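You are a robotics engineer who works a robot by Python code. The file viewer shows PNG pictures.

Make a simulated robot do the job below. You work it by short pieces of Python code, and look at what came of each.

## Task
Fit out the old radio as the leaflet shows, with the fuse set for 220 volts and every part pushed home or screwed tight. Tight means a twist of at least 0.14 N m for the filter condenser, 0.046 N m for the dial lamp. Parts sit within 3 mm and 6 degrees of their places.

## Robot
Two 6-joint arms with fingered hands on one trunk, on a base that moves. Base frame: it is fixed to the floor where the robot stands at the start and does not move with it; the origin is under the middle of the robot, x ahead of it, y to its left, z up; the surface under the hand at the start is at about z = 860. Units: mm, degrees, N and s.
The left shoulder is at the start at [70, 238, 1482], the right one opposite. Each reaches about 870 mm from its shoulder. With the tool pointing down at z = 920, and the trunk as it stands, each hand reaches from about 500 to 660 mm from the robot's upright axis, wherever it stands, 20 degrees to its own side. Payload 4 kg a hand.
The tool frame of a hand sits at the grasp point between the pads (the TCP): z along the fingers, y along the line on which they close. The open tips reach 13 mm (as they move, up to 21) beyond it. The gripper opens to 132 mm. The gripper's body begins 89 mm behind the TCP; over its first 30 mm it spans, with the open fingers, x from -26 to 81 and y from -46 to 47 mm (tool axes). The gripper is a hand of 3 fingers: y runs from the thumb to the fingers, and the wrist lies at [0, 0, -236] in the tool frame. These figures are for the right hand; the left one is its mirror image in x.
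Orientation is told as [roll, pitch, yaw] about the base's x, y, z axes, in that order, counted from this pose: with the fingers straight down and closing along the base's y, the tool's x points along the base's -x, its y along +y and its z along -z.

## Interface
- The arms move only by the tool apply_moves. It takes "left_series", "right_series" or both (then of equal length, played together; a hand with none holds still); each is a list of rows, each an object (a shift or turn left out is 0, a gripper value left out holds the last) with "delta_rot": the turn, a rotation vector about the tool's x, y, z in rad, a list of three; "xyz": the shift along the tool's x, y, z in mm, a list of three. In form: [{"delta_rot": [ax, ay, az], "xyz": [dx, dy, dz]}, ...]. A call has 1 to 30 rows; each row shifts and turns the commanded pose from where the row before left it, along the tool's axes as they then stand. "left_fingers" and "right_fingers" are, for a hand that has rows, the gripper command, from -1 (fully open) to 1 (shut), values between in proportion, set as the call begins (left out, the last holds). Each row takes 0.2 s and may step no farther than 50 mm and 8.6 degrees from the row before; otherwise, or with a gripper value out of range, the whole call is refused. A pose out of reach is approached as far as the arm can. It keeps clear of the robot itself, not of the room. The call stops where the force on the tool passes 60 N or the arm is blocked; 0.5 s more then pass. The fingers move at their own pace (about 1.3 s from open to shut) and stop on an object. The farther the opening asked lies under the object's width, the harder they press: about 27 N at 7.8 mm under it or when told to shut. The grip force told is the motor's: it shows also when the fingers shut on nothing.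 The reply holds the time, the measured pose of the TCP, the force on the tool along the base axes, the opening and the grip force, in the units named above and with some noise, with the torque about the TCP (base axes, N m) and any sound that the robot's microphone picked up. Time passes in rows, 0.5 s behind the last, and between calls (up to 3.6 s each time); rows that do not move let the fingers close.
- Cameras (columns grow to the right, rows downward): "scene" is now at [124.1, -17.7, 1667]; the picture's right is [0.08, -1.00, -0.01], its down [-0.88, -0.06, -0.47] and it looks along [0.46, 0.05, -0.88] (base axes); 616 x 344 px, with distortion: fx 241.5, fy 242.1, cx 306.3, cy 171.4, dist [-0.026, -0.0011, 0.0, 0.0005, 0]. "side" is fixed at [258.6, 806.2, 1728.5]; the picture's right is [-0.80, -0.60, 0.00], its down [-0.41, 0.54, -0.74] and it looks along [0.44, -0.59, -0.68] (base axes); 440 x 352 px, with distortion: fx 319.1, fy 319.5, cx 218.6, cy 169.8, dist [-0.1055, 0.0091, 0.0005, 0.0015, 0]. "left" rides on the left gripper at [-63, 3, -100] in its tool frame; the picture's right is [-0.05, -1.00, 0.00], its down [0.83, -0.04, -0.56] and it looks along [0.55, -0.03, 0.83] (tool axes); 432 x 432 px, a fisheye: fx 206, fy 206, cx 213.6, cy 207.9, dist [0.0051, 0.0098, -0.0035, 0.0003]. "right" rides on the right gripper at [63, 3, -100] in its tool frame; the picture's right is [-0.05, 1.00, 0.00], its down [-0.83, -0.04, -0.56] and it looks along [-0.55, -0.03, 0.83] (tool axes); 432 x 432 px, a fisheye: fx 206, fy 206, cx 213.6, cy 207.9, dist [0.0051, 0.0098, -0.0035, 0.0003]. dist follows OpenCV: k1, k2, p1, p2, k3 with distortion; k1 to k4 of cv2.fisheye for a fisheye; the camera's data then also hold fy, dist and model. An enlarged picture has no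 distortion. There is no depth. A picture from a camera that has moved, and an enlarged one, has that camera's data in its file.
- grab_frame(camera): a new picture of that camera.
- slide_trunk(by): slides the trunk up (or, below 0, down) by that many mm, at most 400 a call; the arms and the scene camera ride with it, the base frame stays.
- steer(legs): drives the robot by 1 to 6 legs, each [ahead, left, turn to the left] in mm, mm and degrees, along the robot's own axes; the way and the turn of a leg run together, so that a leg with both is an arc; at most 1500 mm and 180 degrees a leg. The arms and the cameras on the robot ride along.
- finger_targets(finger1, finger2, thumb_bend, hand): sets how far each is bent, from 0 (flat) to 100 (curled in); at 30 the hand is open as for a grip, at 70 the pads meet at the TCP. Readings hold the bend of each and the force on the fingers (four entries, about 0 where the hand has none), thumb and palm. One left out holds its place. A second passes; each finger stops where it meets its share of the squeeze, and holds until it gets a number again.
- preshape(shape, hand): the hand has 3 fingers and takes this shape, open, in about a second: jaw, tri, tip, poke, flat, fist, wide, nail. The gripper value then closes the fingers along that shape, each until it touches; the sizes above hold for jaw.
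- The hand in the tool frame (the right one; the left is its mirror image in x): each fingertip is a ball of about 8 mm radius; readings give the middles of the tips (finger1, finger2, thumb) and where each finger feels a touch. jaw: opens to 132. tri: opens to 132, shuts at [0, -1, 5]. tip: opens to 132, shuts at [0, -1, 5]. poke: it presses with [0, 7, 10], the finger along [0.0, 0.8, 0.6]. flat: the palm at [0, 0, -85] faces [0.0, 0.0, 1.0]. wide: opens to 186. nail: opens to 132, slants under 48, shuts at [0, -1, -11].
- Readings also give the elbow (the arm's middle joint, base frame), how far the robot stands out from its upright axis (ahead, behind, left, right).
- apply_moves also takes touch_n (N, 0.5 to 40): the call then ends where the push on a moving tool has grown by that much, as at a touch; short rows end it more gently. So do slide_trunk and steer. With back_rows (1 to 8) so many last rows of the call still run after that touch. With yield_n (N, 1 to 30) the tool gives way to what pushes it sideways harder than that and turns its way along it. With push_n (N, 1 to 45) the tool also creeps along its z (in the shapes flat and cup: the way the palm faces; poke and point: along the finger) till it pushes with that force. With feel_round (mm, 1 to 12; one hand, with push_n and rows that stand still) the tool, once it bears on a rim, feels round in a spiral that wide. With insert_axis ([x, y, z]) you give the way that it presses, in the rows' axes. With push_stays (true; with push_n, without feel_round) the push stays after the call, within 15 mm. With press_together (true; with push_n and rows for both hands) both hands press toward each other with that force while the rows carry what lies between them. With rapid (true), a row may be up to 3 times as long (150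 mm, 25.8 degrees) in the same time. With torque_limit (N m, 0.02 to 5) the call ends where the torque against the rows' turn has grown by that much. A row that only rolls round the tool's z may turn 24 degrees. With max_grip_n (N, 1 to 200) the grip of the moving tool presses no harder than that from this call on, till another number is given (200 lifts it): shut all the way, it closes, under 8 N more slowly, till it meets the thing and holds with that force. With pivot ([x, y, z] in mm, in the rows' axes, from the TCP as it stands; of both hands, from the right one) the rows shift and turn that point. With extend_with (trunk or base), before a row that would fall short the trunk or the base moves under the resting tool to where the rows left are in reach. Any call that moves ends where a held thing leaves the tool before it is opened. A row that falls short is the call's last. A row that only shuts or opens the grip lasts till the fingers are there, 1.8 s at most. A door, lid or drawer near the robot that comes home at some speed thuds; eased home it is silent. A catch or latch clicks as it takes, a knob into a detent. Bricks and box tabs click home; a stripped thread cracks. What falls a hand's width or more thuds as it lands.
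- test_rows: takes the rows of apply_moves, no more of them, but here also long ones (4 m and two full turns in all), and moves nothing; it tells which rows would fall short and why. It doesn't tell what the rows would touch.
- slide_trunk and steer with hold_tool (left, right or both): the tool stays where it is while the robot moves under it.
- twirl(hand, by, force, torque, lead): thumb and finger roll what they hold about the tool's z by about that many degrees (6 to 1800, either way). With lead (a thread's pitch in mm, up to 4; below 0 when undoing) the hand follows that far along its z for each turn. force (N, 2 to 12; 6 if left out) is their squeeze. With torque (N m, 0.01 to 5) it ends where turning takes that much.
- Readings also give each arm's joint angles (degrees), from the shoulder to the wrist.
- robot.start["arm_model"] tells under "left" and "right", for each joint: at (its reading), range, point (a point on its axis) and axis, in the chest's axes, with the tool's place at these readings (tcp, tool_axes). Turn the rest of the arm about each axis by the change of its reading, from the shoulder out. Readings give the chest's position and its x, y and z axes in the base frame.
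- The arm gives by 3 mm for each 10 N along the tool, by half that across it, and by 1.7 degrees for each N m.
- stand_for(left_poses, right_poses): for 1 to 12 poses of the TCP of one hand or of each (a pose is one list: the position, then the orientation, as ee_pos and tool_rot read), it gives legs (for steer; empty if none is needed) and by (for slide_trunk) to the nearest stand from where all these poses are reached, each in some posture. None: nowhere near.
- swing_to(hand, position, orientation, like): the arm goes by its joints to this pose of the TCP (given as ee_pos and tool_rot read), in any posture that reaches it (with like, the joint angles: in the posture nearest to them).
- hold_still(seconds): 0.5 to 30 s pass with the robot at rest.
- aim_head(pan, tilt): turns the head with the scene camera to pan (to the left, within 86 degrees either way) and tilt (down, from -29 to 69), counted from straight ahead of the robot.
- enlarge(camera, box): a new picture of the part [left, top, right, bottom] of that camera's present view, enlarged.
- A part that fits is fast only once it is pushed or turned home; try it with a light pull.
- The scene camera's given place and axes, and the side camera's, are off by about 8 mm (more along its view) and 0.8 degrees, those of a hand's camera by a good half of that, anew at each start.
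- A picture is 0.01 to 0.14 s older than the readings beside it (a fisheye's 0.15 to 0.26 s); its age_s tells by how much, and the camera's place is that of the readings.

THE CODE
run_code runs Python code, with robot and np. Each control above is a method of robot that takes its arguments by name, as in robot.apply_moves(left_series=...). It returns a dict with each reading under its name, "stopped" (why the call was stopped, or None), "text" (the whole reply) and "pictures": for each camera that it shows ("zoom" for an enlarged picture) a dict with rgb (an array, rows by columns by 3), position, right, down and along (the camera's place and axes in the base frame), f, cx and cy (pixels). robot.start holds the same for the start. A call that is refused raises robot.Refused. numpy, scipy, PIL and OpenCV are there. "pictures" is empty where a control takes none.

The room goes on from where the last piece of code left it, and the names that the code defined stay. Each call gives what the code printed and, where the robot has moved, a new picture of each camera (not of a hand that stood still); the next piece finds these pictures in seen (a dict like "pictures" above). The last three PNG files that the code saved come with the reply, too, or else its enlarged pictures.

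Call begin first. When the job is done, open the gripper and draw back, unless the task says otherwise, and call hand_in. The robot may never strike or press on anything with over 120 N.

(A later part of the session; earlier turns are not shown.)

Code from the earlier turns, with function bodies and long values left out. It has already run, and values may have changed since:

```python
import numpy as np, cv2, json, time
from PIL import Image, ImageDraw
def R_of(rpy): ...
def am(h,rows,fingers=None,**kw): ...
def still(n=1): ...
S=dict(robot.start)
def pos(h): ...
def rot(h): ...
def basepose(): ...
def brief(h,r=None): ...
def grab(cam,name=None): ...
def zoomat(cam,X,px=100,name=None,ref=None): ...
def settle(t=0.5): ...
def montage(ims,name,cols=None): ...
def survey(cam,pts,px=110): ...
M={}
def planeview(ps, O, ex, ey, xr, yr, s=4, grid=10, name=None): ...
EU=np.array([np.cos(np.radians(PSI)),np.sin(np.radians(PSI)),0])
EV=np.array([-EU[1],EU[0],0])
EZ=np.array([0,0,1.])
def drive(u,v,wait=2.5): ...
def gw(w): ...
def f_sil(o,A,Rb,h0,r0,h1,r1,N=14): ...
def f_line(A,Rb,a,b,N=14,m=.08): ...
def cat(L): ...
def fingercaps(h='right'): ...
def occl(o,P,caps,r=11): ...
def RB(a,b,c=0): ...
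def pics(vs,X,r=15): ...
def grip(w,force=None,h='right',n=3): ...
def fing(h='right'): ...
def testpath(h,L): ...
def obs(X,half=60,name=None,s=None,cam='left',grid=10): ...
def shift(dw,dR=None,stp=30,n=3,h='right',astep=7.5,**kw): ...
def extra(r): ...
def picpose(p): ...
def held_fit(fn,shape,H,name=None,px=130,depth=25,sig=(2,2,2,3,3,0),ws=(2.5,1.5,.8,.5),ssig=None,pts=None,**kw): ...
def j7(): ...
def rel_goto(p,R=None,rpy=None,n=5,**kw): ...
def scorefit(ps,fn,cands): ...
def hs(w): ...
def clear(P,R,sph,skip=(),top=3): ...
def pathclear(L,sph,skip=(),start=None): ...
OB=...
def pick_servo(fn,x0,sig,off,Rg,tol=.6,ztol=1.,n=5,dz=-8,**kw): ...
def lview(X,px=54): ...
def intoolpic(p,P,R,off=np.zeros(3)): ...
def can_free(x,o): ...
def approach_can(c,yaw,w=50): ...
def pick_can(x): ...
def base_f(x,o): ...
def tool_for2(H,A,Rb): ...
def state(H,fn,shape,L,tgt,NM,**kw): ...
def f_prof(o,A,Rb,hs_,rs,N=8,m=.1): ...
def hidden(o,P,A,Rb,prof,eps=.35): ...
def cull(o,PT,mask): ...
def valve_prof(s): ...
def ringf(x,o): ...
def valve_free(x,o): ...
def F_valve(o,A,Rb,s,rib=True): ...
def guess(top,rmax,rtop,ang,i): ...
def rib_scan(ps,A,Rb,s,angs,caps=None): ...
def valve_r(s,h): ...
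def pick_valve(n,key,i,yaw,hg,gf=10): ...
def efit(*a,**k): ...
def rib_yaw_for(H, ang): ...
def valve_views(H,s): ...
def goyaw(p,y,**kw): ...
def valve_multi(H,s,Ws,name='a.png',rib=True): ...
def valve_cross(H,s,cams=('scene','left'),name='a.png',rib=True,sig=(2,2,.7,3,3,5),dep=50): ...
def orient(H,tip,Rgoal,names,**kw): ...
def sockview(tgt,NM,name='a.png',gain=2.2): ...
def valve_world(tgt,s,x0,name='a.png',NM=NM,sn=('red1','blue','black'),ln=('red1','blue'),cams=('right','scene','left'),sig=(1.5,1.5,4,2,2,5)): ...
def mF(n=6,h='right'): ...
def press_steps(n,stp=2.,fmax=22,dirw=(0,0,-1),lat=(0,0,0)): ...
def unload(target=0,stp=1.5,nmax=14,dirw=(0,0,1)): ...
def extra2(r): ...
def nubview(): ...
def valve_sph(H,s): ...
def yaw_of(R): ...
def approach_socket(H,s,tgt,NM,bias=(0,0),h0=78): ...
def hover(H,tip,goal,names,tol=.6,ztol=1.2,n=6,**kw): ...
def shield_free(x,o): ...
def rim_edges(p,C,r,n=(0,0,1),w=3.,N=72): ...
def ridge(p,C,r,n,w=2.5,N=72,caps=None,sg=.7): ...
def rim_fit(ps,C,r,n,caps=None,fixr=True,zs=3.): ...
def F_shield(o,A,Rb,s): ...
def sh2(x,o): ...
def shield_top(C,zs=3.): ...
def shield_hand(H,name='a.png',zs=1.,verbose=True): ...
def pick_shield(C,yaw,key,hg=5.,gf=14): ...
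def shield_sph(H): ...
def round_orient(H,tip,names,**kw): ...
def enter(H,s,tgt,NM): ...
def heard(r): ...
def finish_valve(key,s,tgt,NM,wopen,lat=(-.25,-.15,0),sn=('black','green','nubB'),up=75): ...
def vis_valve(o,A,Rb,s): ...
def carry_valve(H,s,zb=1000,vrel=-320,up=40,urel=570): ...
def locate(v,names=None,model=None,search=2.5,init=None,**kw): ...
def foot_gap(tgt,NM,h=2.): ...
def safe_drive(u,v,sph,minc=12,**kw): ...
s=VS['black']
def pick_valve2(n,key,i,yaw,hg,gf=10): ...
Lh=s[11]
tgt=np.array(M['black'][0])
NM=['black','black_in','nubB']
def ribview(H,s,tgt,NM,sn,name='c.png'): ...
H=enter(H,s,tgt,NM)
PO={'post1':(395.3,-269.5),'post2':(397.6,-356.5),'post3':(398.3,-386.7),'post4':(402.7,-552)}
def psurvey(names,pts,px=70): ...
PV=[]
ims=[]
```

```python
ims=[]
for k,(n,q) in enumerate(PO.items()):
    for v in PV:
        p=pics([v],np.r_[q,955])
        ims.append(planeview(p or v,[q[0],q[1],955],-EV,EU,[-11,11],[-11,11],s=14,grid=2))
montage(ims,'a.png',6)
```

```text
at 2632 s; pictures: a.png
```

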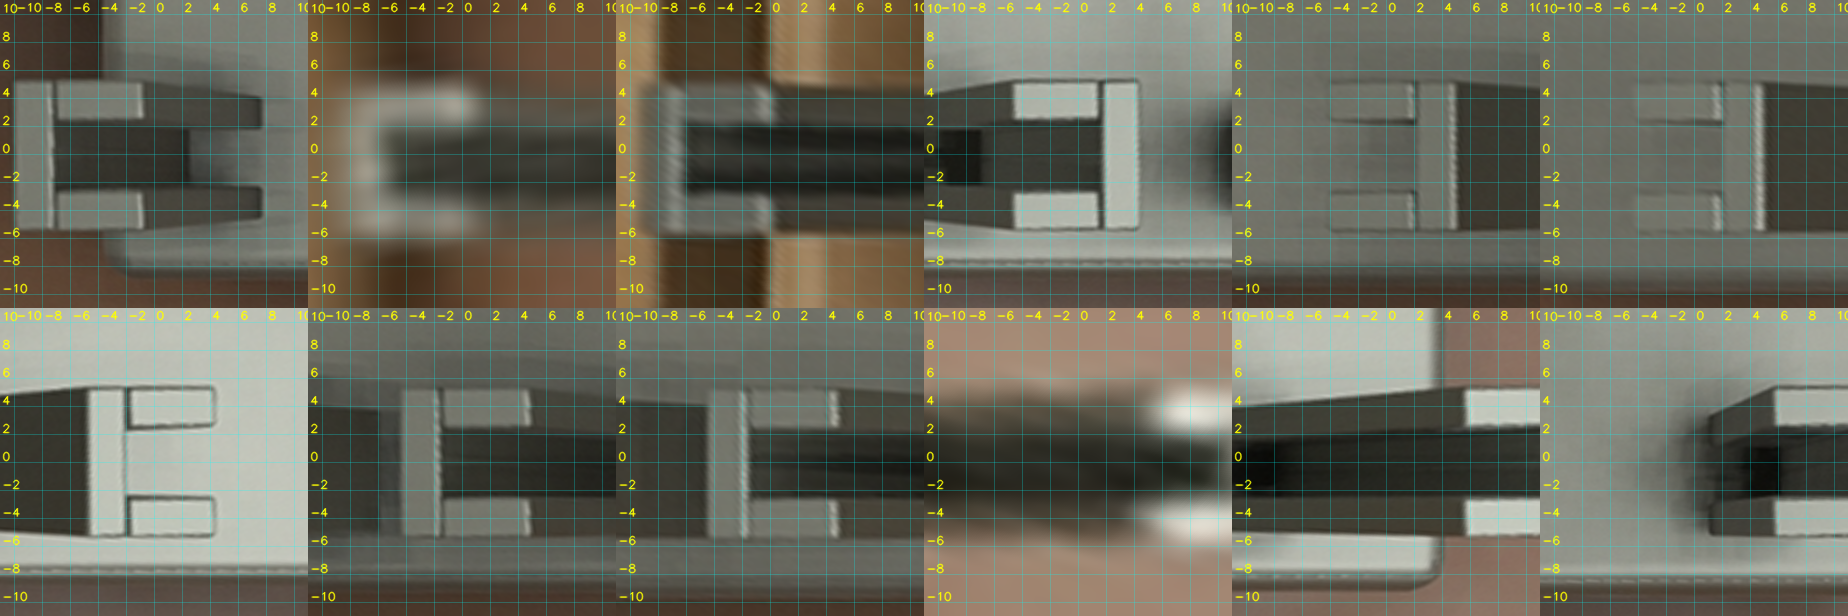

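```python
PSGN={'post1':-1,'post2':1,'post3':-1,'post4':1}
PS=np.array([2.6,6.5,2.55,5.3])
def F_post(C,sg,s=None,N=8):
    s=PS if s is None else s;t,l,a,b=s;Rb=np.stack([sg*EV,EU,EZ],1)
    E=[((-t,-b),(-t,b)),((-t,b),(l,b)),((-t,-b),(l,-b)),((0,a),(l,a)),((0,-a),(l,-a)),((l,a),(l,b)),((l,-a),(l,-b)),((0,-a),(0,a))]
    return cat([f_line(np.array(C,float),Rb,[*p,0],[*q,0],N=max(3,int(np.hypot(p[0]-q[0],p[1]-q[1])*1.2)),m=.12) for p,q in E])
P0={'post1':7.4,'post2':-1.9,'post3':2.1,'post4':-12.1};POST={}
for n,q in PO.items():
    C=np.r_[q,955.]+EV*P0[n]-EU*.1
    ps=[p for p in pics(PV,C) if np.linalg.norm(p['position']-C)<330]
    x=efit(ps,lambda x,o:F_post(x[:3],PSGN[n],x[3:]),list(C)+list(PS),[1,1,1,.2,.2,.2,.2],ws=(.8,.5,.3),thr=.8,name='a.png' if n=='post4' else None);print(n,len(ps),x)
    POST[n]=x[:3]
for a,b_ in (('post1','post2'),('post3','post4'),('post1','post4')):
    d=POST[a]-POST[b_];print(a,b_,np.linalg.norm(d),np.degrees(np.arctan2(-d[0],d[1])))
```

```text
Traceback (most recent call last):
  File "code208", line 11, in <module>
    x=efit(ps,lambda x,o:F_post(x[:3],PSGN[n],x[3:]),list(C)+list(PS),[1,1,1,.2,.2,.2,.2],ws=(.8,.5,.3),thr=.8,name='a.png' if n=='post4' else None);print(n,len(ps),x)
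  File "code111", line 6, in efit
    x=_efit(*a,**k)
IndexError: boolean index did not match indexed array along axis 0; size of axis is 60 but size of corresponding boolean axis is 58
at 2632 s; pictures: none, as the robot has not moved
```

```python
def F_post(C,sg,s=None,N=8):
    s=PS if s is None else s;t,l,a,b=s;Rb=np.stack([sg*EV,EU,EZ],1)
    E=[((-t,-b),(-t,b),12),((-t,b),(l,b),10),((-t,-b),(l,-b),10),((0,a),(l,a),7),((0,-a),(l,-a),7),((l,a),(l,b),4),((l,-a),(l,-b),4),((0,-a),(0,a),6)]
    return cat([f_line(np.array(C,float),Rb,[*p,0],[*q,0],N=k,m=.12) for p,q,k in E])
for n,q in PO.items():
    C=np.r_[q,955.]+EV*P0[n]-EU*.1
    ps=[p for p in pics(PV,C) if np.linalg.norm(p['position']-C)<330]
    x=efit(ps,lambda x,o:F_post(x[:3],PSGN[n],x[3:]),list(C)+list(PS),[1,1,1,.2,.2,.2,.2],ws=(.8,.5,.3),thr=.8,name='a.png' if n=='post4' else None);print(n,len(ps),x)
    POST[n]=x[:3]
for a,b_ in (('post1','post2'),('post3','post4'),('post1','post4')):
    d=POST[a]-POST[b_];print(a,b_,np.linalg.norm(d),np.degrees(np.arctan2(-d[0],d[1])))
```

```text
efit [ 395.06 -262.27  954.96    2.73    6.41    2.57]
post1 1 [ 395.06 -262.27  954.96    2.73    6.41    2.57    5.27]
efit [ 397.53 -358.44  954.37    2.51    6.41    2.72]
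post2 3 [ 397.53 -358.44  954.37    2.51    6.41    2.72    5.15]
efit [ 398.21 -384.93  954.68    2.79    6.41    2.55]
post3 3 [ 398.21 -384.93  954.68    2.79    6.41    2.55    5.17]
efit [ 403.06 -564.13  954.94    2.45    6.41    2.64]
post4 2 [ 403.06 -564.13  954.94    2.45    6.41    2.64    5.14]
post1 post2 96.20884460637852 1.4684088680670835
post3 post4 179.26988414532428 1.548501019411655
post1 post4 301.9702559454312 1.5170230764347732
at 2632 s; pictures: a.png
```

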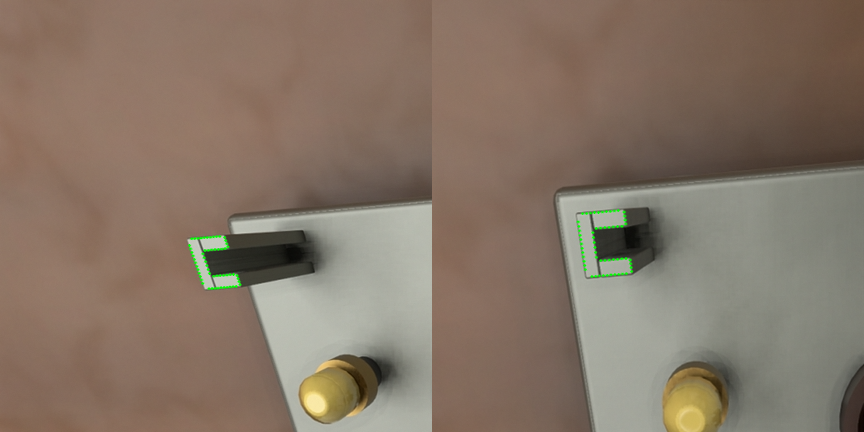

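```python
PS=np.array([2.6,6.41,2.6,5.2])
for n in POST:
    c=POST[n]+PSGN[n]*EV*1.9;OB[n]=('box',c[0],c[1],5.3,4.6,1.52,905,955.2)
b=basepose();goyaw([b[0]+560,b[1]-320,1075],0);grip(40,n=3)
safe_drive(-60,440,hs(40))
c=np.array([548,173,895.]);FV=[]
for y,dp in ((0,[0,0,55]),(-90,[0,0,55]),(-180,[-10,0,55])):
    L=[(c+dp,R_of([0,0,y]))];print(testpath('right',L)[:80],pathclear(L,hs(40)))
    goyaw(c+dp,y);settle(1.2);FV.append(survey('right',[c+[0,0,-8]],75))
montage([v[1]['rgb'] for v in FV],'a.png',3)
obs(c+[0,0,-12],30,'b.png',grid=5)
```

```text
drive clear [('vn_blue', 56.0), ('vn_black', 70.6), ('condB', 78.8)]
base [-59.24 450.17   0.7 ]
every row is in reach [('t_fuse', 41.0), ('t_k2', 43.4), ('t_k1', 51.4)]
every row is in reach [('t_k1', 34.4), ('t_fuse', 40.3), ('t_k2', 41.0)]
every row is in reach [('t_k1', 34.1), ('t_fuse', 39.7), ('t_k2', 42.3)]
at 2654 s; pictures: scene, right, left, side, a.png, b.png
```

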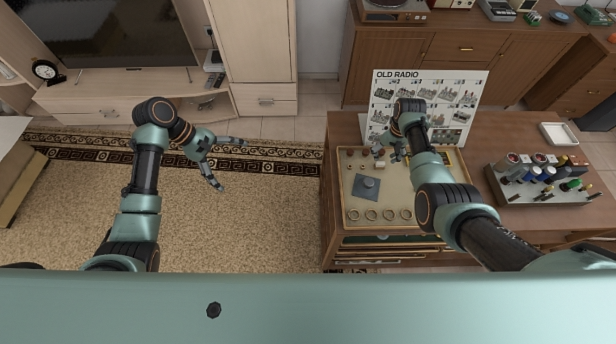

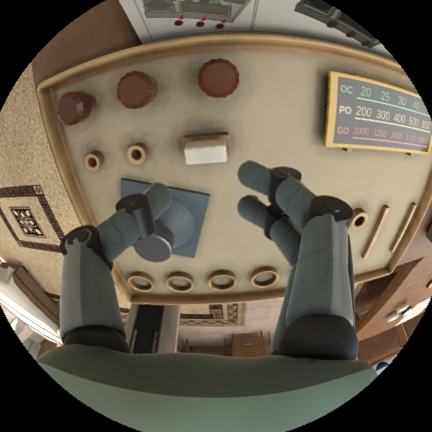

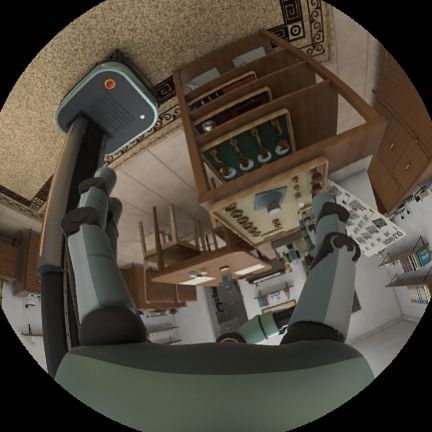

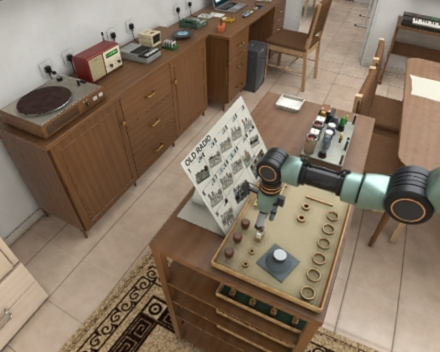

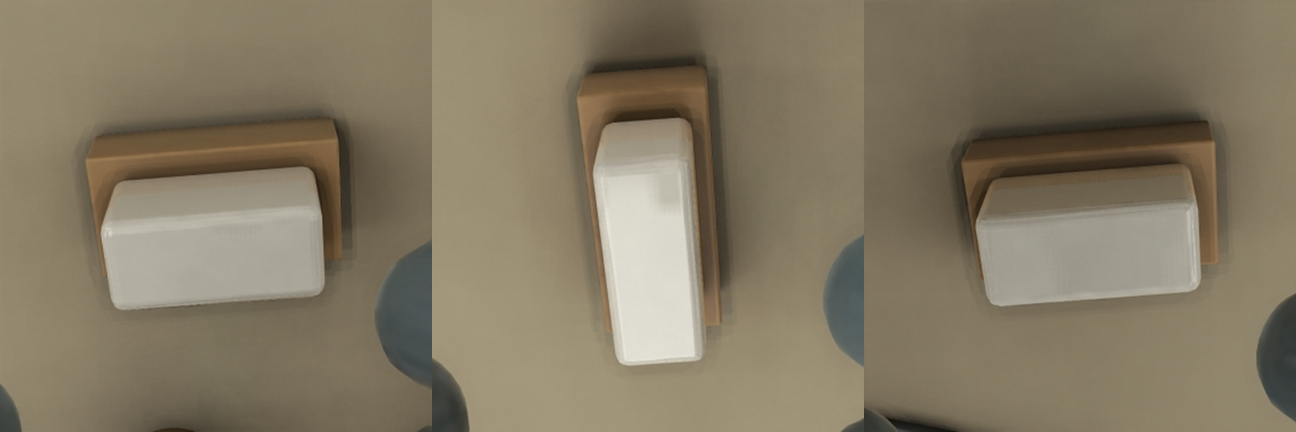

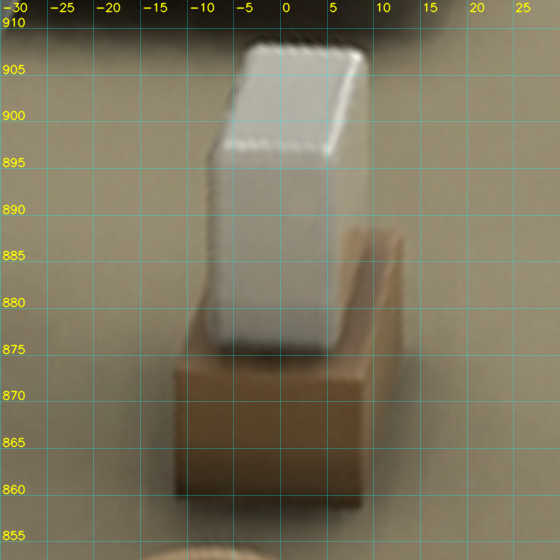

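```python
def rbox_edges(o,A,Rb,lo,hi,rr=1.2,N=10,m=.18,inner=True):
    """outline of a box with rounded edges; silhouette edges lie on the rounding"""
    lo=np.array(lo,float);hi=np.array(hi,float);ob=Rb.T@(o-A);B=[lo,hi];F=[]
    for ax in range(3):
        i,j=[k for k in range(3) if k!=ax]
        for si in(0,1):
            for sj in(0,1):
                vi=(ob[i]-B[si][i])*(2*si-1)>0;vj=(ob[j]-B[sj][j])*(2*sj-1)>0
                c=np.zeros(3);c[i]=B[si][i]-(2*si-1)*rr;c[j]=B[sj][j]-(2*sj-1)*rr
                d=np.array([ob[i]-c[i],ob[j]-c[j]]);d/=np.linalg.norm(d);n=np.array([-d[1],d[0]]);out=np.array([2*si-1,2*sj-1])/2**.5
                if n@out<0: n=-n
                if vi!=vj: c[i]+=rr*n[0];c[j]+=rr*n[1];ok=True
                else: c[i]+=rr*out[0];c[j]+=rr*out[1];ok=False
                a=c.copy();b_=c.copy();a[ax]=lo[ax];b_[ax]=hi[ax];P,T=f_line(A,Rb,a,b_,N=N,m=m)
                if not ok: P=P+1e4*np.array([0,0,1.])
                F.append((P,T))
    return cat(F)
def F_fuse(o,A,Rb,s): return rbox_edges(o,A,Rb,[-s[0],-s[1],-s[2]],[s[0],s[1],0],rr=s[3])
def fuse_free(x,o): return F_fuse(o,x[:3],RB(*x[3:6]),x[6:])
ps=[v[1] for v in FV]
x0=np.array([548,173,900.5,0,0,1.5,6.8,15.5,21.5,1.2])
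cands=[x0+np.r_[i,j,k,np.zeros(7)] for i in np.arange(-4,4.1,1) for j in np.arange(-4,4.1,1) for k in (-2,0,2)]
x0=scorefit(ps,lambda c,o:(lambda P:(P[0][P[0][:,2]<5000],))(fuse_free(c,o)),cands);print(x0)
x=efit(ps,fuse_free,x0,[3,3,3,0,0,3,1,2,2,0],ws=(2.5,1.5,.8,.5,.3),po=.6,name='a.png');print(x)
```

```text
[548.  172.  900.5   0.    0.    1.5   6.8  15.5  21.5   1.2]
efit [548.03 172.16 900.52   0.     0.     1.4 ]
[548.03 172.16 900.52   0.     0.     1.4    6.63  15.75  21.88   1.2 ]
at 2654 s; pictures: a.png
```

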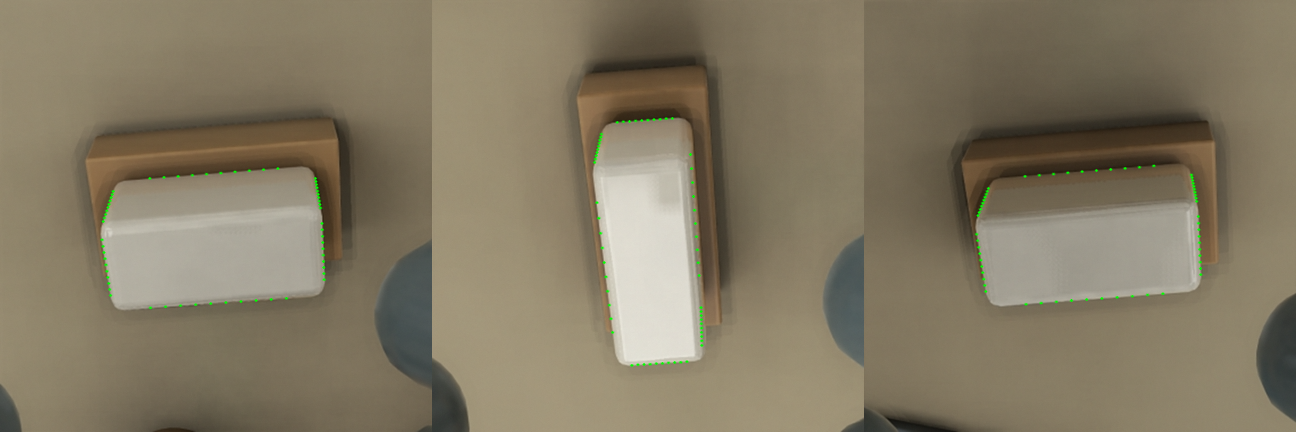

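```python
FS=x[6:].copy();FX=x[:6].copy()
print(j7(),S['right_joint angles'],[ (k,S[k]) for k in S if 'stand' in k])
KN={}
v=survey('right',[[599,162,893],[598,222,893],[596,287,893]],70)
ims=[planeview([v[i+1]],[q[0],q[1],900],-EV,EU,[-25,25],[-25,25],s=10,grid=5) for i,q in enumerate([(599,162),(598,222),(596,287)]) if i+1<len(v)]
montage(ims,'a.png',3)
obs([596,287,885],30,'b.png',grid=5)
for y in (-88.6,91.4):
    R=R_of([0,0,y])
    for w in (18,22):
        for hg in (5,8): print(y,w,hg,clear(FX[:3]+[0,0,4.7-hg],R,hs(w),skip=['t_fuse'],top=1))
p=pos('right')
print(testpath('right',[(p,R_of([0,0,-230])),(p,R_of([0,0,-268.6]))])[:150])
print(testpath('right',[(p,R_of([0,0,-60])),(p,R_of([0,0,60])),(p,R_of([0,0,91.4]))])[:150])
```

```text
87.6 [36.7, 4.6, 0.0, 47.6, 3.5, -84.3, 87.6] [('stands out', [686.0, 269.0, 397.0, 347.0])]
-88.6 18 5 [('t_k1', 0.1)]
-88.6 18 8 [('t_k1', -2.3)]
-88.6 22 5 [('t_k1', -1.3)]
-88.6 22 8 [('t_k1', -3.5)]
91.4 18 5 [('t_k1', 7.4)]
91.4 18 8 [('t_k1', 5.9)]
91.4 22 5 [('t_k1', 5.7)]
91.4 22 8 [('t_k1', 4.3)]
right hand would fall short: row 5 (row 5: joint 6 at its end (1 is at the shoulder); short by 1.0 mm and 4.0 degrees; no clear posture reaches the la
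right hand would fall short: row 14 (row 14: joint 6 at its end (1 is at the shoulder); short by 1.0 mm and 11.0 degrees; no clear posture reaches the
at 2654 s; pictures: scene, side, a.png, b.png
```

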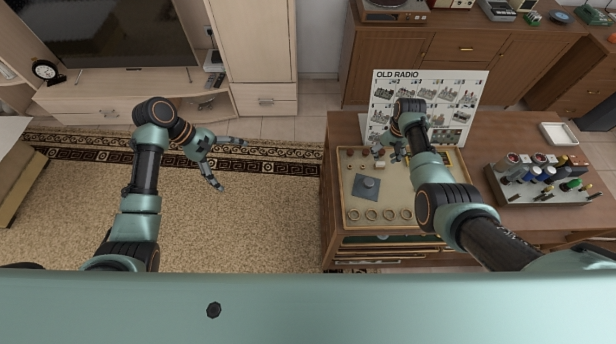

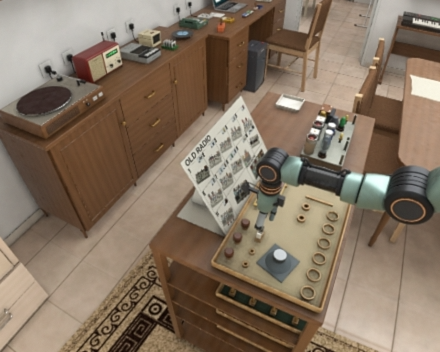

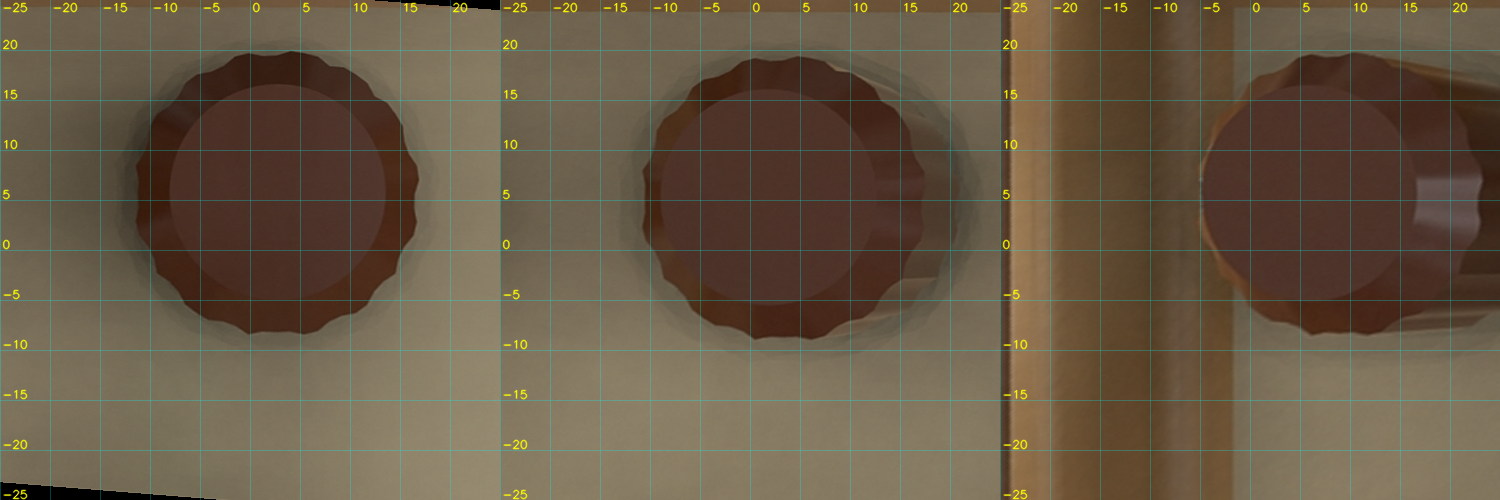

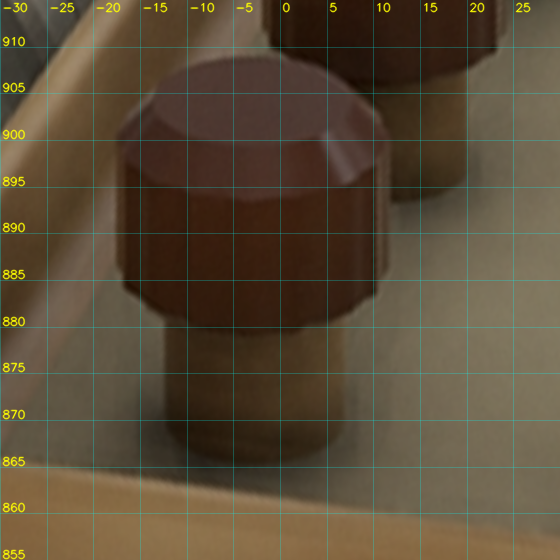

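```python
KN={1:np.array([604.9,159.5,902.]),2:np.array([603.3,220.5,902.]),3:np.array([601.7,281.7,902.])}
for i,q in KN.items(): OB['t_k%d'%i]=('cyl',q[0],q[1],14.4,865,898.5);OB['t_kt%d'%i]=('cyl',q[0],q[1],11.5,865,902.5)
hg=7.;yaw=-90+FX[5];Rg=R_of([0,0,yaw]);off=np.array([0,0,hg-4.7])+Rg[:,1]*(-.3);g=FX[:3]-off
print(clear(g,Rg,hs(21),skip=['t_fuse']))
goyaw(g+[0,0,40],yaw);grip(21,n=4);fing();rel_goto(g+[0,0,22],Rg,stp=10)
x0=list(FX)+list(FS);sg=[2,2,1,0,0,1.,0,0,0,0]
kw=dict(px=85,dz=-8,ws=(2.5,1.5,.8,.5))
x=pick_servo(fuse_free,x0,sg,off+[0,0,-22],Rg,ztol=2,tol=.6,n=5,name='a.png',**kw)
r=shift([0,0,-22],stp=4,n=4,touch_n=2.5);brief('right');extra(r)
if not r['stopped']:
    x=pick_servo(fuse_free,list(x),sg,off,Rg,ztol=1,tol=.5,n=6,name='b.png',**kw)
    obs(FX[:3]+[0,0,-5],35,'c.png',grid=5)
```

```text
[('t_k1', 3.3), ('t_kt1', 3.7), ('tray', 17.2)]
tip w 19.8 bend [64.0, 64.0, 64.0] tips [[11.9, 18.5, 5.6], [-11.7, 18.2, 4.9], [-0.6, -19.5, 4.3]] ff [0.0, 0.0, 0.0, 0.0, 0.0, 0.1] g 0.1
right t 2659.8 pos [549.8 173.2 922.9] rot [  0.    0.  -88.8] F [0.  0.1 0.3] M [-0.03 -0.03  0.02] w 21.1 g 0.1 stop None
   | right_mean force: [0.27, 0.12, -0.01]
efit [547.55 171.52 898.68   0.     0.    -1.06]
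 pick err [-1.33 -1.1  -4.91] [0.1 0.2 0.1]
efit [547.24 172.5  898.08   0.     0.    -0.93]
 pick err [0.06 0.68 0.62] [ 0.1  0.  -0.3]
efit [547.29 172.01 899.18   0.     0.    -0.85]
 pick err [-0.45  0.19 -0.01] [-0.3  0.   0.2]
right t 2664.0 pos [546.9 173.6 900.8] rot [ -0.1   0.5 -88.8] F [-0.4 -0.5 -0.1] M [-0.01 -0.04  0.  ] w 21.1 g 0.1 stop None
   | right hand out of reach, approached as far as the arm can: row 5 (row 5: the arm is stretched; short by 4.0 mm and 0.0 degrees)
efit [547.12 171.23 898.3    0.     0.    -0.94]
 pick err [ 0.98 -0.65 -5.  ] [-0.4  0.   0.2]
efit [547.79 171.39 897.95   0.     0.    -0.13]
 pick err [ 2.01 -0.13 -4.96] [-0.4  0.   0.2]
efit [547.88 171.42 898.6    0.     0.     0.29]
 pick err [ 2.5  -0.63 -3.95] [ 0.2 -0.1  0.2]
efit [547.77 171.61 898.92   0.     0.     0.26]
 pick err [ 2.46 -0.55 -3.53] [ 0.2 -0.1  0.2]
efit [546.49 172.37 898.7    0.     0.     1.26]
 pick err [ 2.82 -0.85 -2.91] [ 0.1  0.3 -0.3]
efit [547.15 171.69 898.31   0.     0.     0.94]
 pick err [ 1.94 -0.02 -3.6 ] [ 0.2  0.3 -0.3]
at 2668 s; pictures: scene, right, side, a.png, b.png, c.png
```

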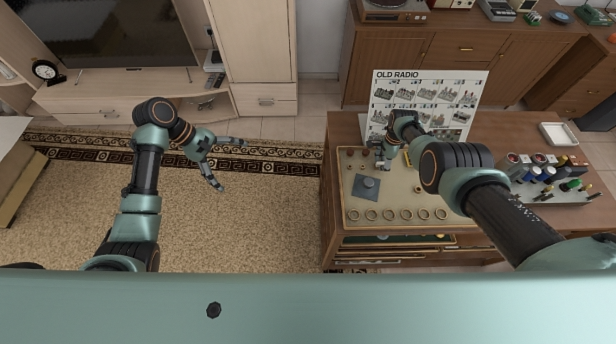

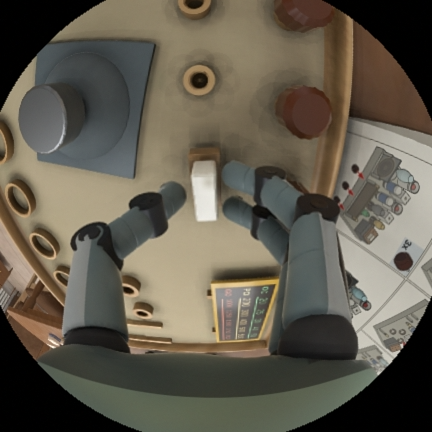

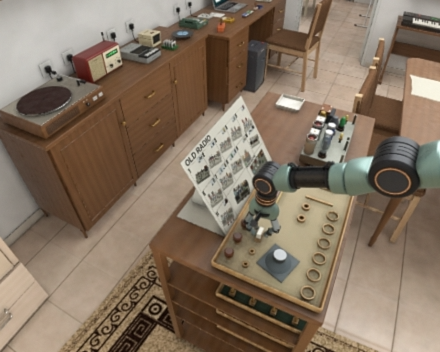

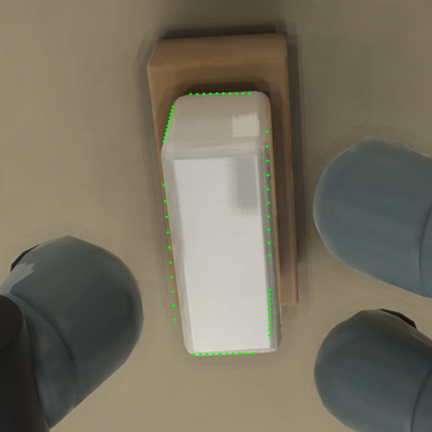

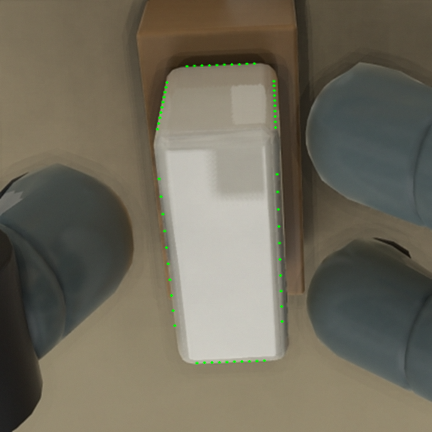

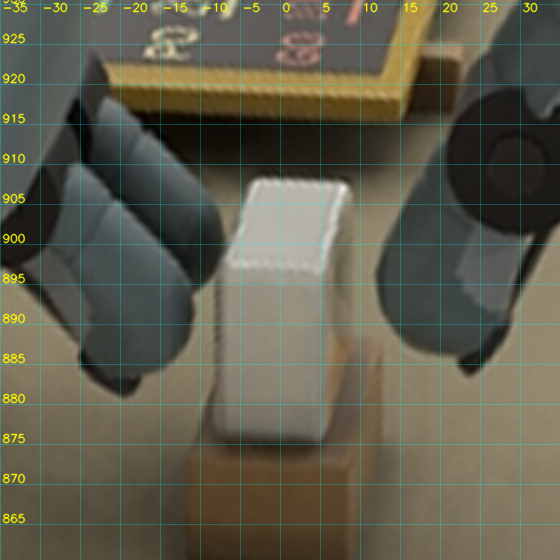

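```python
shift([0,0,40],stp=8);brief('right')
drive(-25,440)
_efit2=efit
ECH=None
def efit(*a,**k):
    if ECH is not None and 'ch' not in k: k['ch']=ECH
    return _efit2(*a,**k)
ECH=(-.4,0,1.)
print(testpath('right',[(g+[0,0,22],Rg),(g+[0,0,-5],Rg)]))
rel_goto(g+[0,0,22],Rg,stp=10)
x0=list(FX)+list(FS);x0[2]=899.5;sg=[2,2,1,0,0,.5,0,0,0,0]
x=pick_servo(fuse_free,x0,sg,off+[0,0,-22],Rg,ztol=2,tol=.6,n=5,name='a.png',**kw)
r=shift([0,0,-22],stp=4,n=4,touch_n=2.5);brief('right');extra(r)
if not r['stopped']:
    x=pick_servo(fuse_free,list(x),sg,off,Rg,ztol=1,tol=.5,n=6,name='b.png',**kw)
    obs(FX[:3]+[0,0,-5],35,'c.png',grid=5)
```

```text
right t 2669.3 pos [544.5 172.6 938.4] rot [  0.3  -0.1 -88.4] F [ 0.1 -0.   0. ] M [ 0.04 -0.01  0.01] w 21.1 g 0.0 stop None
base [-31.85 439.8   -0.1 ]
every row is in reach
right t 2675.1 pos [548.1 172.5 921.3] rot [  0.2   0.1 -88.5] F [-0.7  0.   0.1] M [-0.   -0.01  0.01] w 21.5 g 0.2 stop None
   | right_mean force: [-0.11, 0.28, -0.03]
efit [545.94 172.87 899.23   0.     0.     1.37]
 pick err [ 0.2  -0.72 -3.28] [-0.   0.2 -0.2]
efit [547.32 171.2  899.73   0.     0.     1.21]
 pick err [ 0.31  0.5  -0.08] [ 0.   0.2 -0. ]
right t 2678.6 pos [549.5 170.7 896.7] rot [  0.2   0.1 -88.6] F [ 0.1  1.  -0.2] M [-0.   -0.01  0.  ] w 21.5 g 0.1 stop None
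   | right_mean force: [0.13, 0.15, 0.24]
efit [547.36 170.47 898.4    0.     0.     1.31]
 pick err [-0.15  0.41  0.31] [ 0.   0.2 -0.2]
at 2679 s; pictures: scene, right, left, side, a.png, b.png, c.png
```

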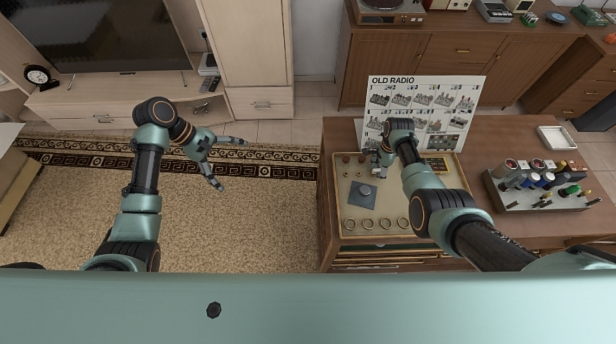

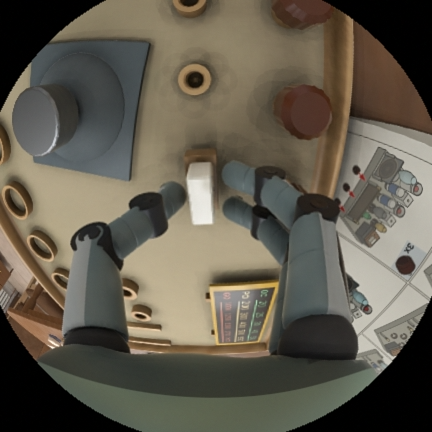

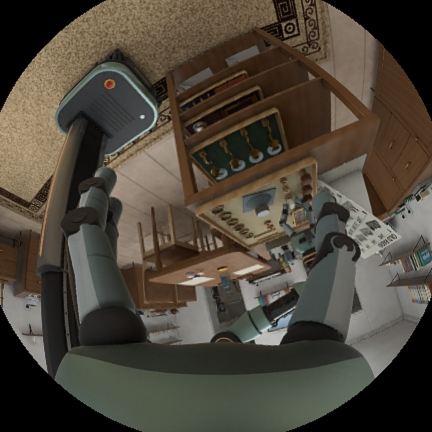

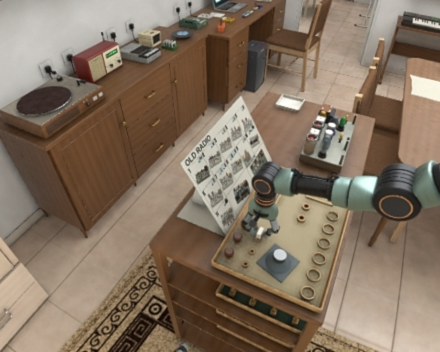

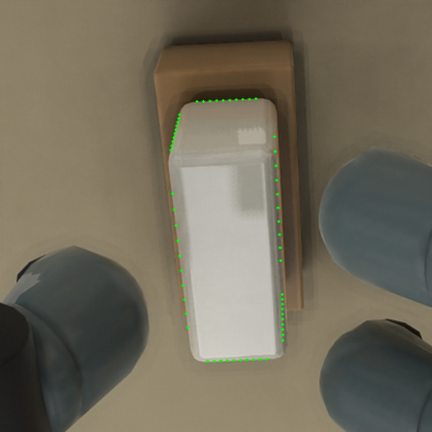

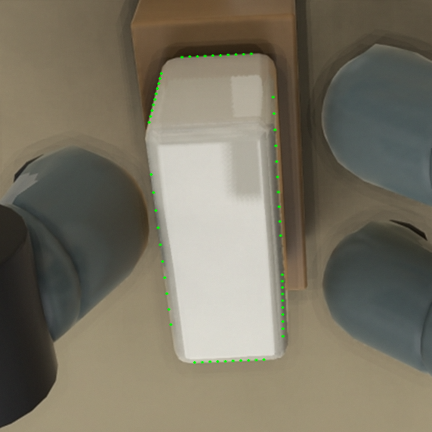

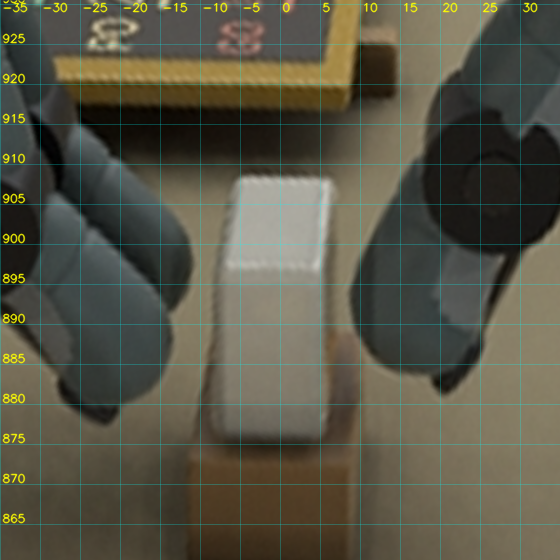

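```python
off2=np.array([0,0,hg-4.7])+Rg[:,1]*1.0
x=pick_servo(fuse_free,list(x),sg,off2,Rg,ztol=1,tol=.5,n=6,**kw)
P,R=picpose(grab('right'));H=(R.T@(x[:3]-P),R.T@RB(0,0,x[5]))
grip(None,14,n=16);brief('right');fing();print(S.get('right_touch'))
r=am('right',[{'xyz':[0,0,-1.5]}]*16+still(3),touch_n=4);brief('right');extra(r)
H=held_fit(F_fuse,FS,H,name='a.png',sig=(2,2,1.5,3,3,3),px=85,depth=8)
obs(pos('right')+[0,0,-15],30,'c.png',grid=5)
b=grab('scene');z1=zoomat('scene',pos('right')+[0,0,-15],30,ref=b);Image.fromarray(z1['rgb']).save('b.png')
```

```text
efit [547.37 170.43 898.32   0.     0.     1.4 ]
 pick err [-1.44  0.33  0.23] [ 0.   0.2 -0.2]
efit [546.64 171.47 898.04   0.     0.     1.38]
 pick err [-0.3   0.09 -0.25] [ 0.1 -0.3  0.4]
efit [548.32 172.31 898.21   0.     0.     1.95]
 pick err [-0.35 -0.2   0.27] [-0.   0.1 -0.2]
right t 2685.4 pos [546.2 171.8 894.6] rot [  0.   -0.1 -88.7] F [0.5 0.9 0.3] M [-0.03  0.01 -0.01] w 11.5 g 14.1 stop None
tip w 11.5 bend [67.0, 67.0, 67.0] tips [[12.1, 13.5, 4.5], [-12.4, 13.3, 5.2], [-0.3, -13.3, 3.1]] ff [6.1, 6.1, 0.1, 0.1, 12.1, 0.0] g 14.1
[[10.7, 6.7, 5.0], [-11.5, 7.1, 4.2], [1.1, -7.3, 3.6]]
right t 2689.4 pos [545.7 172.5 919.3] rot [  0.   -0.1 -88.7] F [ 0.2  0.6 -0.4] M [-0.01  0.    0.  ] w 11.5 g 13.7 stop None
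   | right_mean force: [0.41, 0.08, -0.27]
efit [-0.17  0.5  -0.62  0.26  1.16 -0.02]
in hand [-0.36  1.15 -3.19] axis [ -0.23   1.29 -57.29]
at 2689 s; pictures: scene, right, side, a.png, c.png, b.png
```

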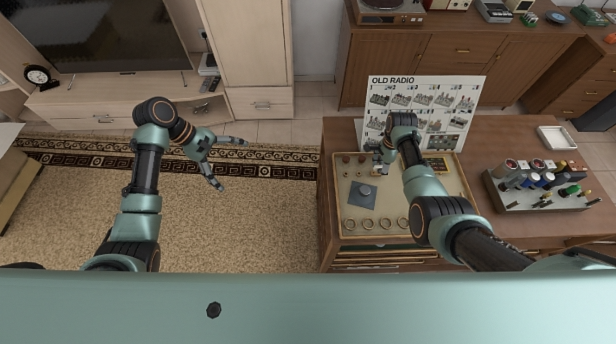

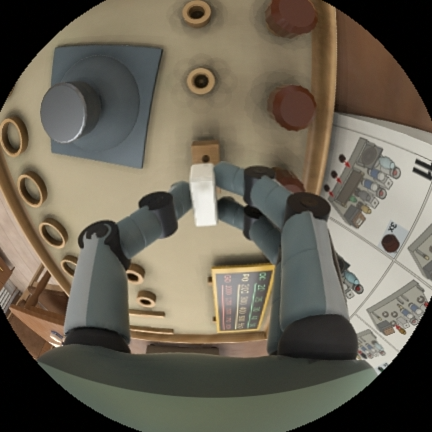

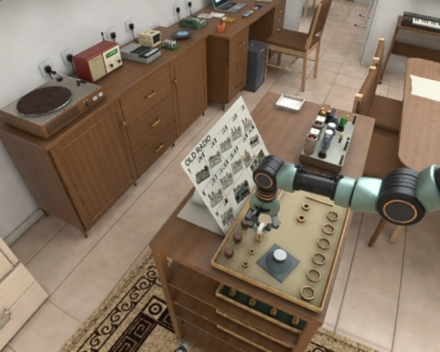

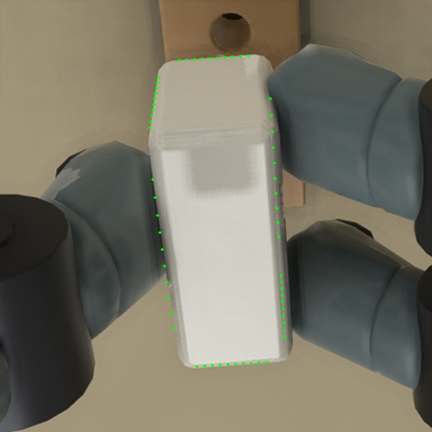

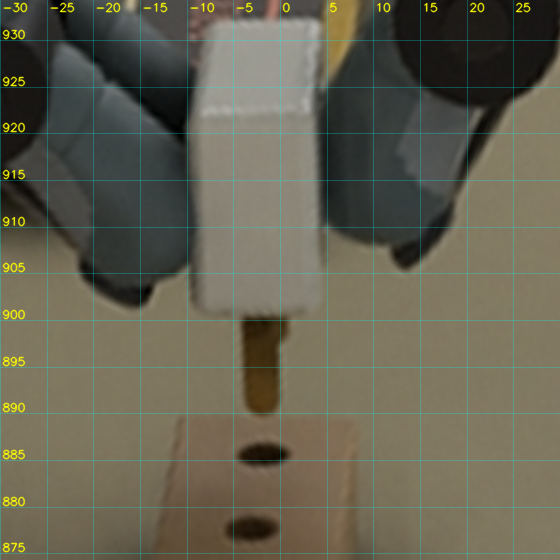

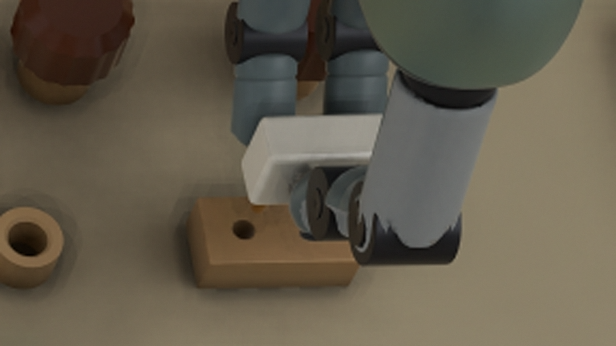

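```python
def F_fusep(o,A,Rb,s):
    F=[F_fuse(o,A,Rb,s[:4])];rp,lp,yp=s[4:7]
    for sg in (1,-1):
        B=A+Rb@[0,sg*yp,0];Ps,Ts=f_sil(o,B,Rb,-s[2]-3,rp,-lp+rp,rp,N=7)
        c=B+Rb@[0,0,-lp+rp];d=c-o;d/=np.linalg.norm(d);dn=-Rb[:,2]+d*(Rb[:,2]@d);dn/=np.linalg.norm(dn);e=np.cross(d,dn);a=np.radians(np.linspace(-60,60,7))[:,None]
        Pp=np.vstack([Ps,c+rp*(np.cos(a)*dn+np.sin(a)*e)]);Tt=np.vstack([Ts,-np.sin(a)*dn+np.cos(a)*e])
        # hide what lies behind the block
        q=(Pp-A)@Rb;ob=(o-A)@Rb;t=np.clip((-s[2]-q[:,2])/(ob[2]-q[:,2]),0,1)[:,None];h=q+(ob-q)*t
        hid=(ob[2]>-s[2])&(abs(h[:,0])<s[0]+.3)&(abs(h[:,1])<s[1]+.3)
        F.append((Pp+1e4*hid[:,None]*np.array([0,0,1.]),Tt))
    return cat(F)
FSP=np.r_[FS,2.0,34.3,9.38]
def gen_views(H,cpt,lpx=54,rpx=85,rpt=None):
    P,R=picpose(grab('right'));X=P+R@(H[0]+H[1]@np.array(cpt,float))
    return dict(P=P,R=R,l=lview(X,lpx),z=zoomat('right',P+R@(H[0]+H[1]@np.array(rpt if rpt is not None else cpt,float)),rpx),caps=(fingercaps()-P)@R)
def gen_multi(H,fn,s,Ws,sig=(2,2,1.5,3,3,3),ssig=None,name='a.png',rng=7,ws=(1.8,1.2,.8,.5,.35),thr=1.2,**kw):
    ps=[intoolpic(Ws[-1]['z'],Ws[-1]['P'],Ws[-1]['R'])]+[intoolpic(w['l'],w['P'],w['R']) for w in Ws]
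    a,Rh=H;s=np.array(s,float)
    for k in range(1,len(ps)):
        p=ps[k];o0=p['position'].copy();e1=np.cross(o0-a,[0.1,0,1.]);e1/=np.linalg.norm(e1);e2=np.cross(e1,o0-a);e2/=np.linalg.norm(e2)
        Pp=fn(o0,a,Rh,s)[0];Pp=Pp[np.linalg.norm(Pp,axis=1)<1000];Pp=Pp[~occl(o0,Pp,Ws[-1]['caps'],9)]
        c=scorefit([p],lambda c,o:(Pp-c[0]*e1-c[1]*e2,),[np.array([i,j]) for i in np.arange(-rng,rng+.1,.5) for j in np.arange(-rng,rng+.1,.5)])
        p['position']=o0+c[0]*e1+c[1]*e2;p['position0']=p['position']
    n=len(ps)-1;m=len(s)
    def gg(x,o):
        k=int(np.argmin([np.linalg.norm(o-p['position']) for p in ps]))
        return fn(o,a+x[:3]+(x[3+m+3*k:6+m+3*k] if k else 0),Rh@RB(*x[3:6]),x[6:6+m])
    x=efit(ps,gg,[0]*6+list(s)+[0]*(3*n),list(sig)+list(ssig if ssig is not None else [0]*m)+[1.2]*(3*n),ws=ws,caps=Ws[-1]['caps'],name=name,thr=thr,**kw)
    H=(a+x[:3],Rh@RB(*x[3:6]));print('in hand',H[0].round(2),'axes z',(H[1][:,2]*57.3).round(2),'x',(H[1][:,0]*57.3).round(2),'shape',x[6:6+m].round(2));return H,x[6:6+m]
p=np.array([520,200,975.]);print(pathclear([(pos('right')+[0,0,40],rot('right')),(p,rot('right'))],hs(14)))
shift([0,0,40],stp=10,n=1);goyaw(p,-88);settle(1.);W1=gen_views(H,[0,0,-17],rpt=[0,0,-8])
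goyaw(p,-160);settle(1.);W2=gen_views(H,[0,0,-17],rpt=[0,0,-8])
goyaw(p,-20);settle(1.);W3=gen_views(H,[0,0,-17],rpt=[0,0,-8])
ECH=None
H5,s5=gen_multi(H,F_fusep,FSP,[W1,W2,W3],ssig=[.2,.3,.4,0,.2,1,.3])
```

```text
[('t_fuse', 9.9), ('t_kt1', 22.1), ('t_k1', 23.3)]
efit [ 0.53  0.28 -1.03  0.8   0.09  0.43]
in hand [ 0.18  1.43 -4.22] axes z [ -1.03   1.37 -57.27] x [ 0.76 57.28  1.36] shape [ 6.7  15.65 21.58  1.2   1.94 33.99  9.39]
at 2701 s; pictures: scene, right, side, a.png
```

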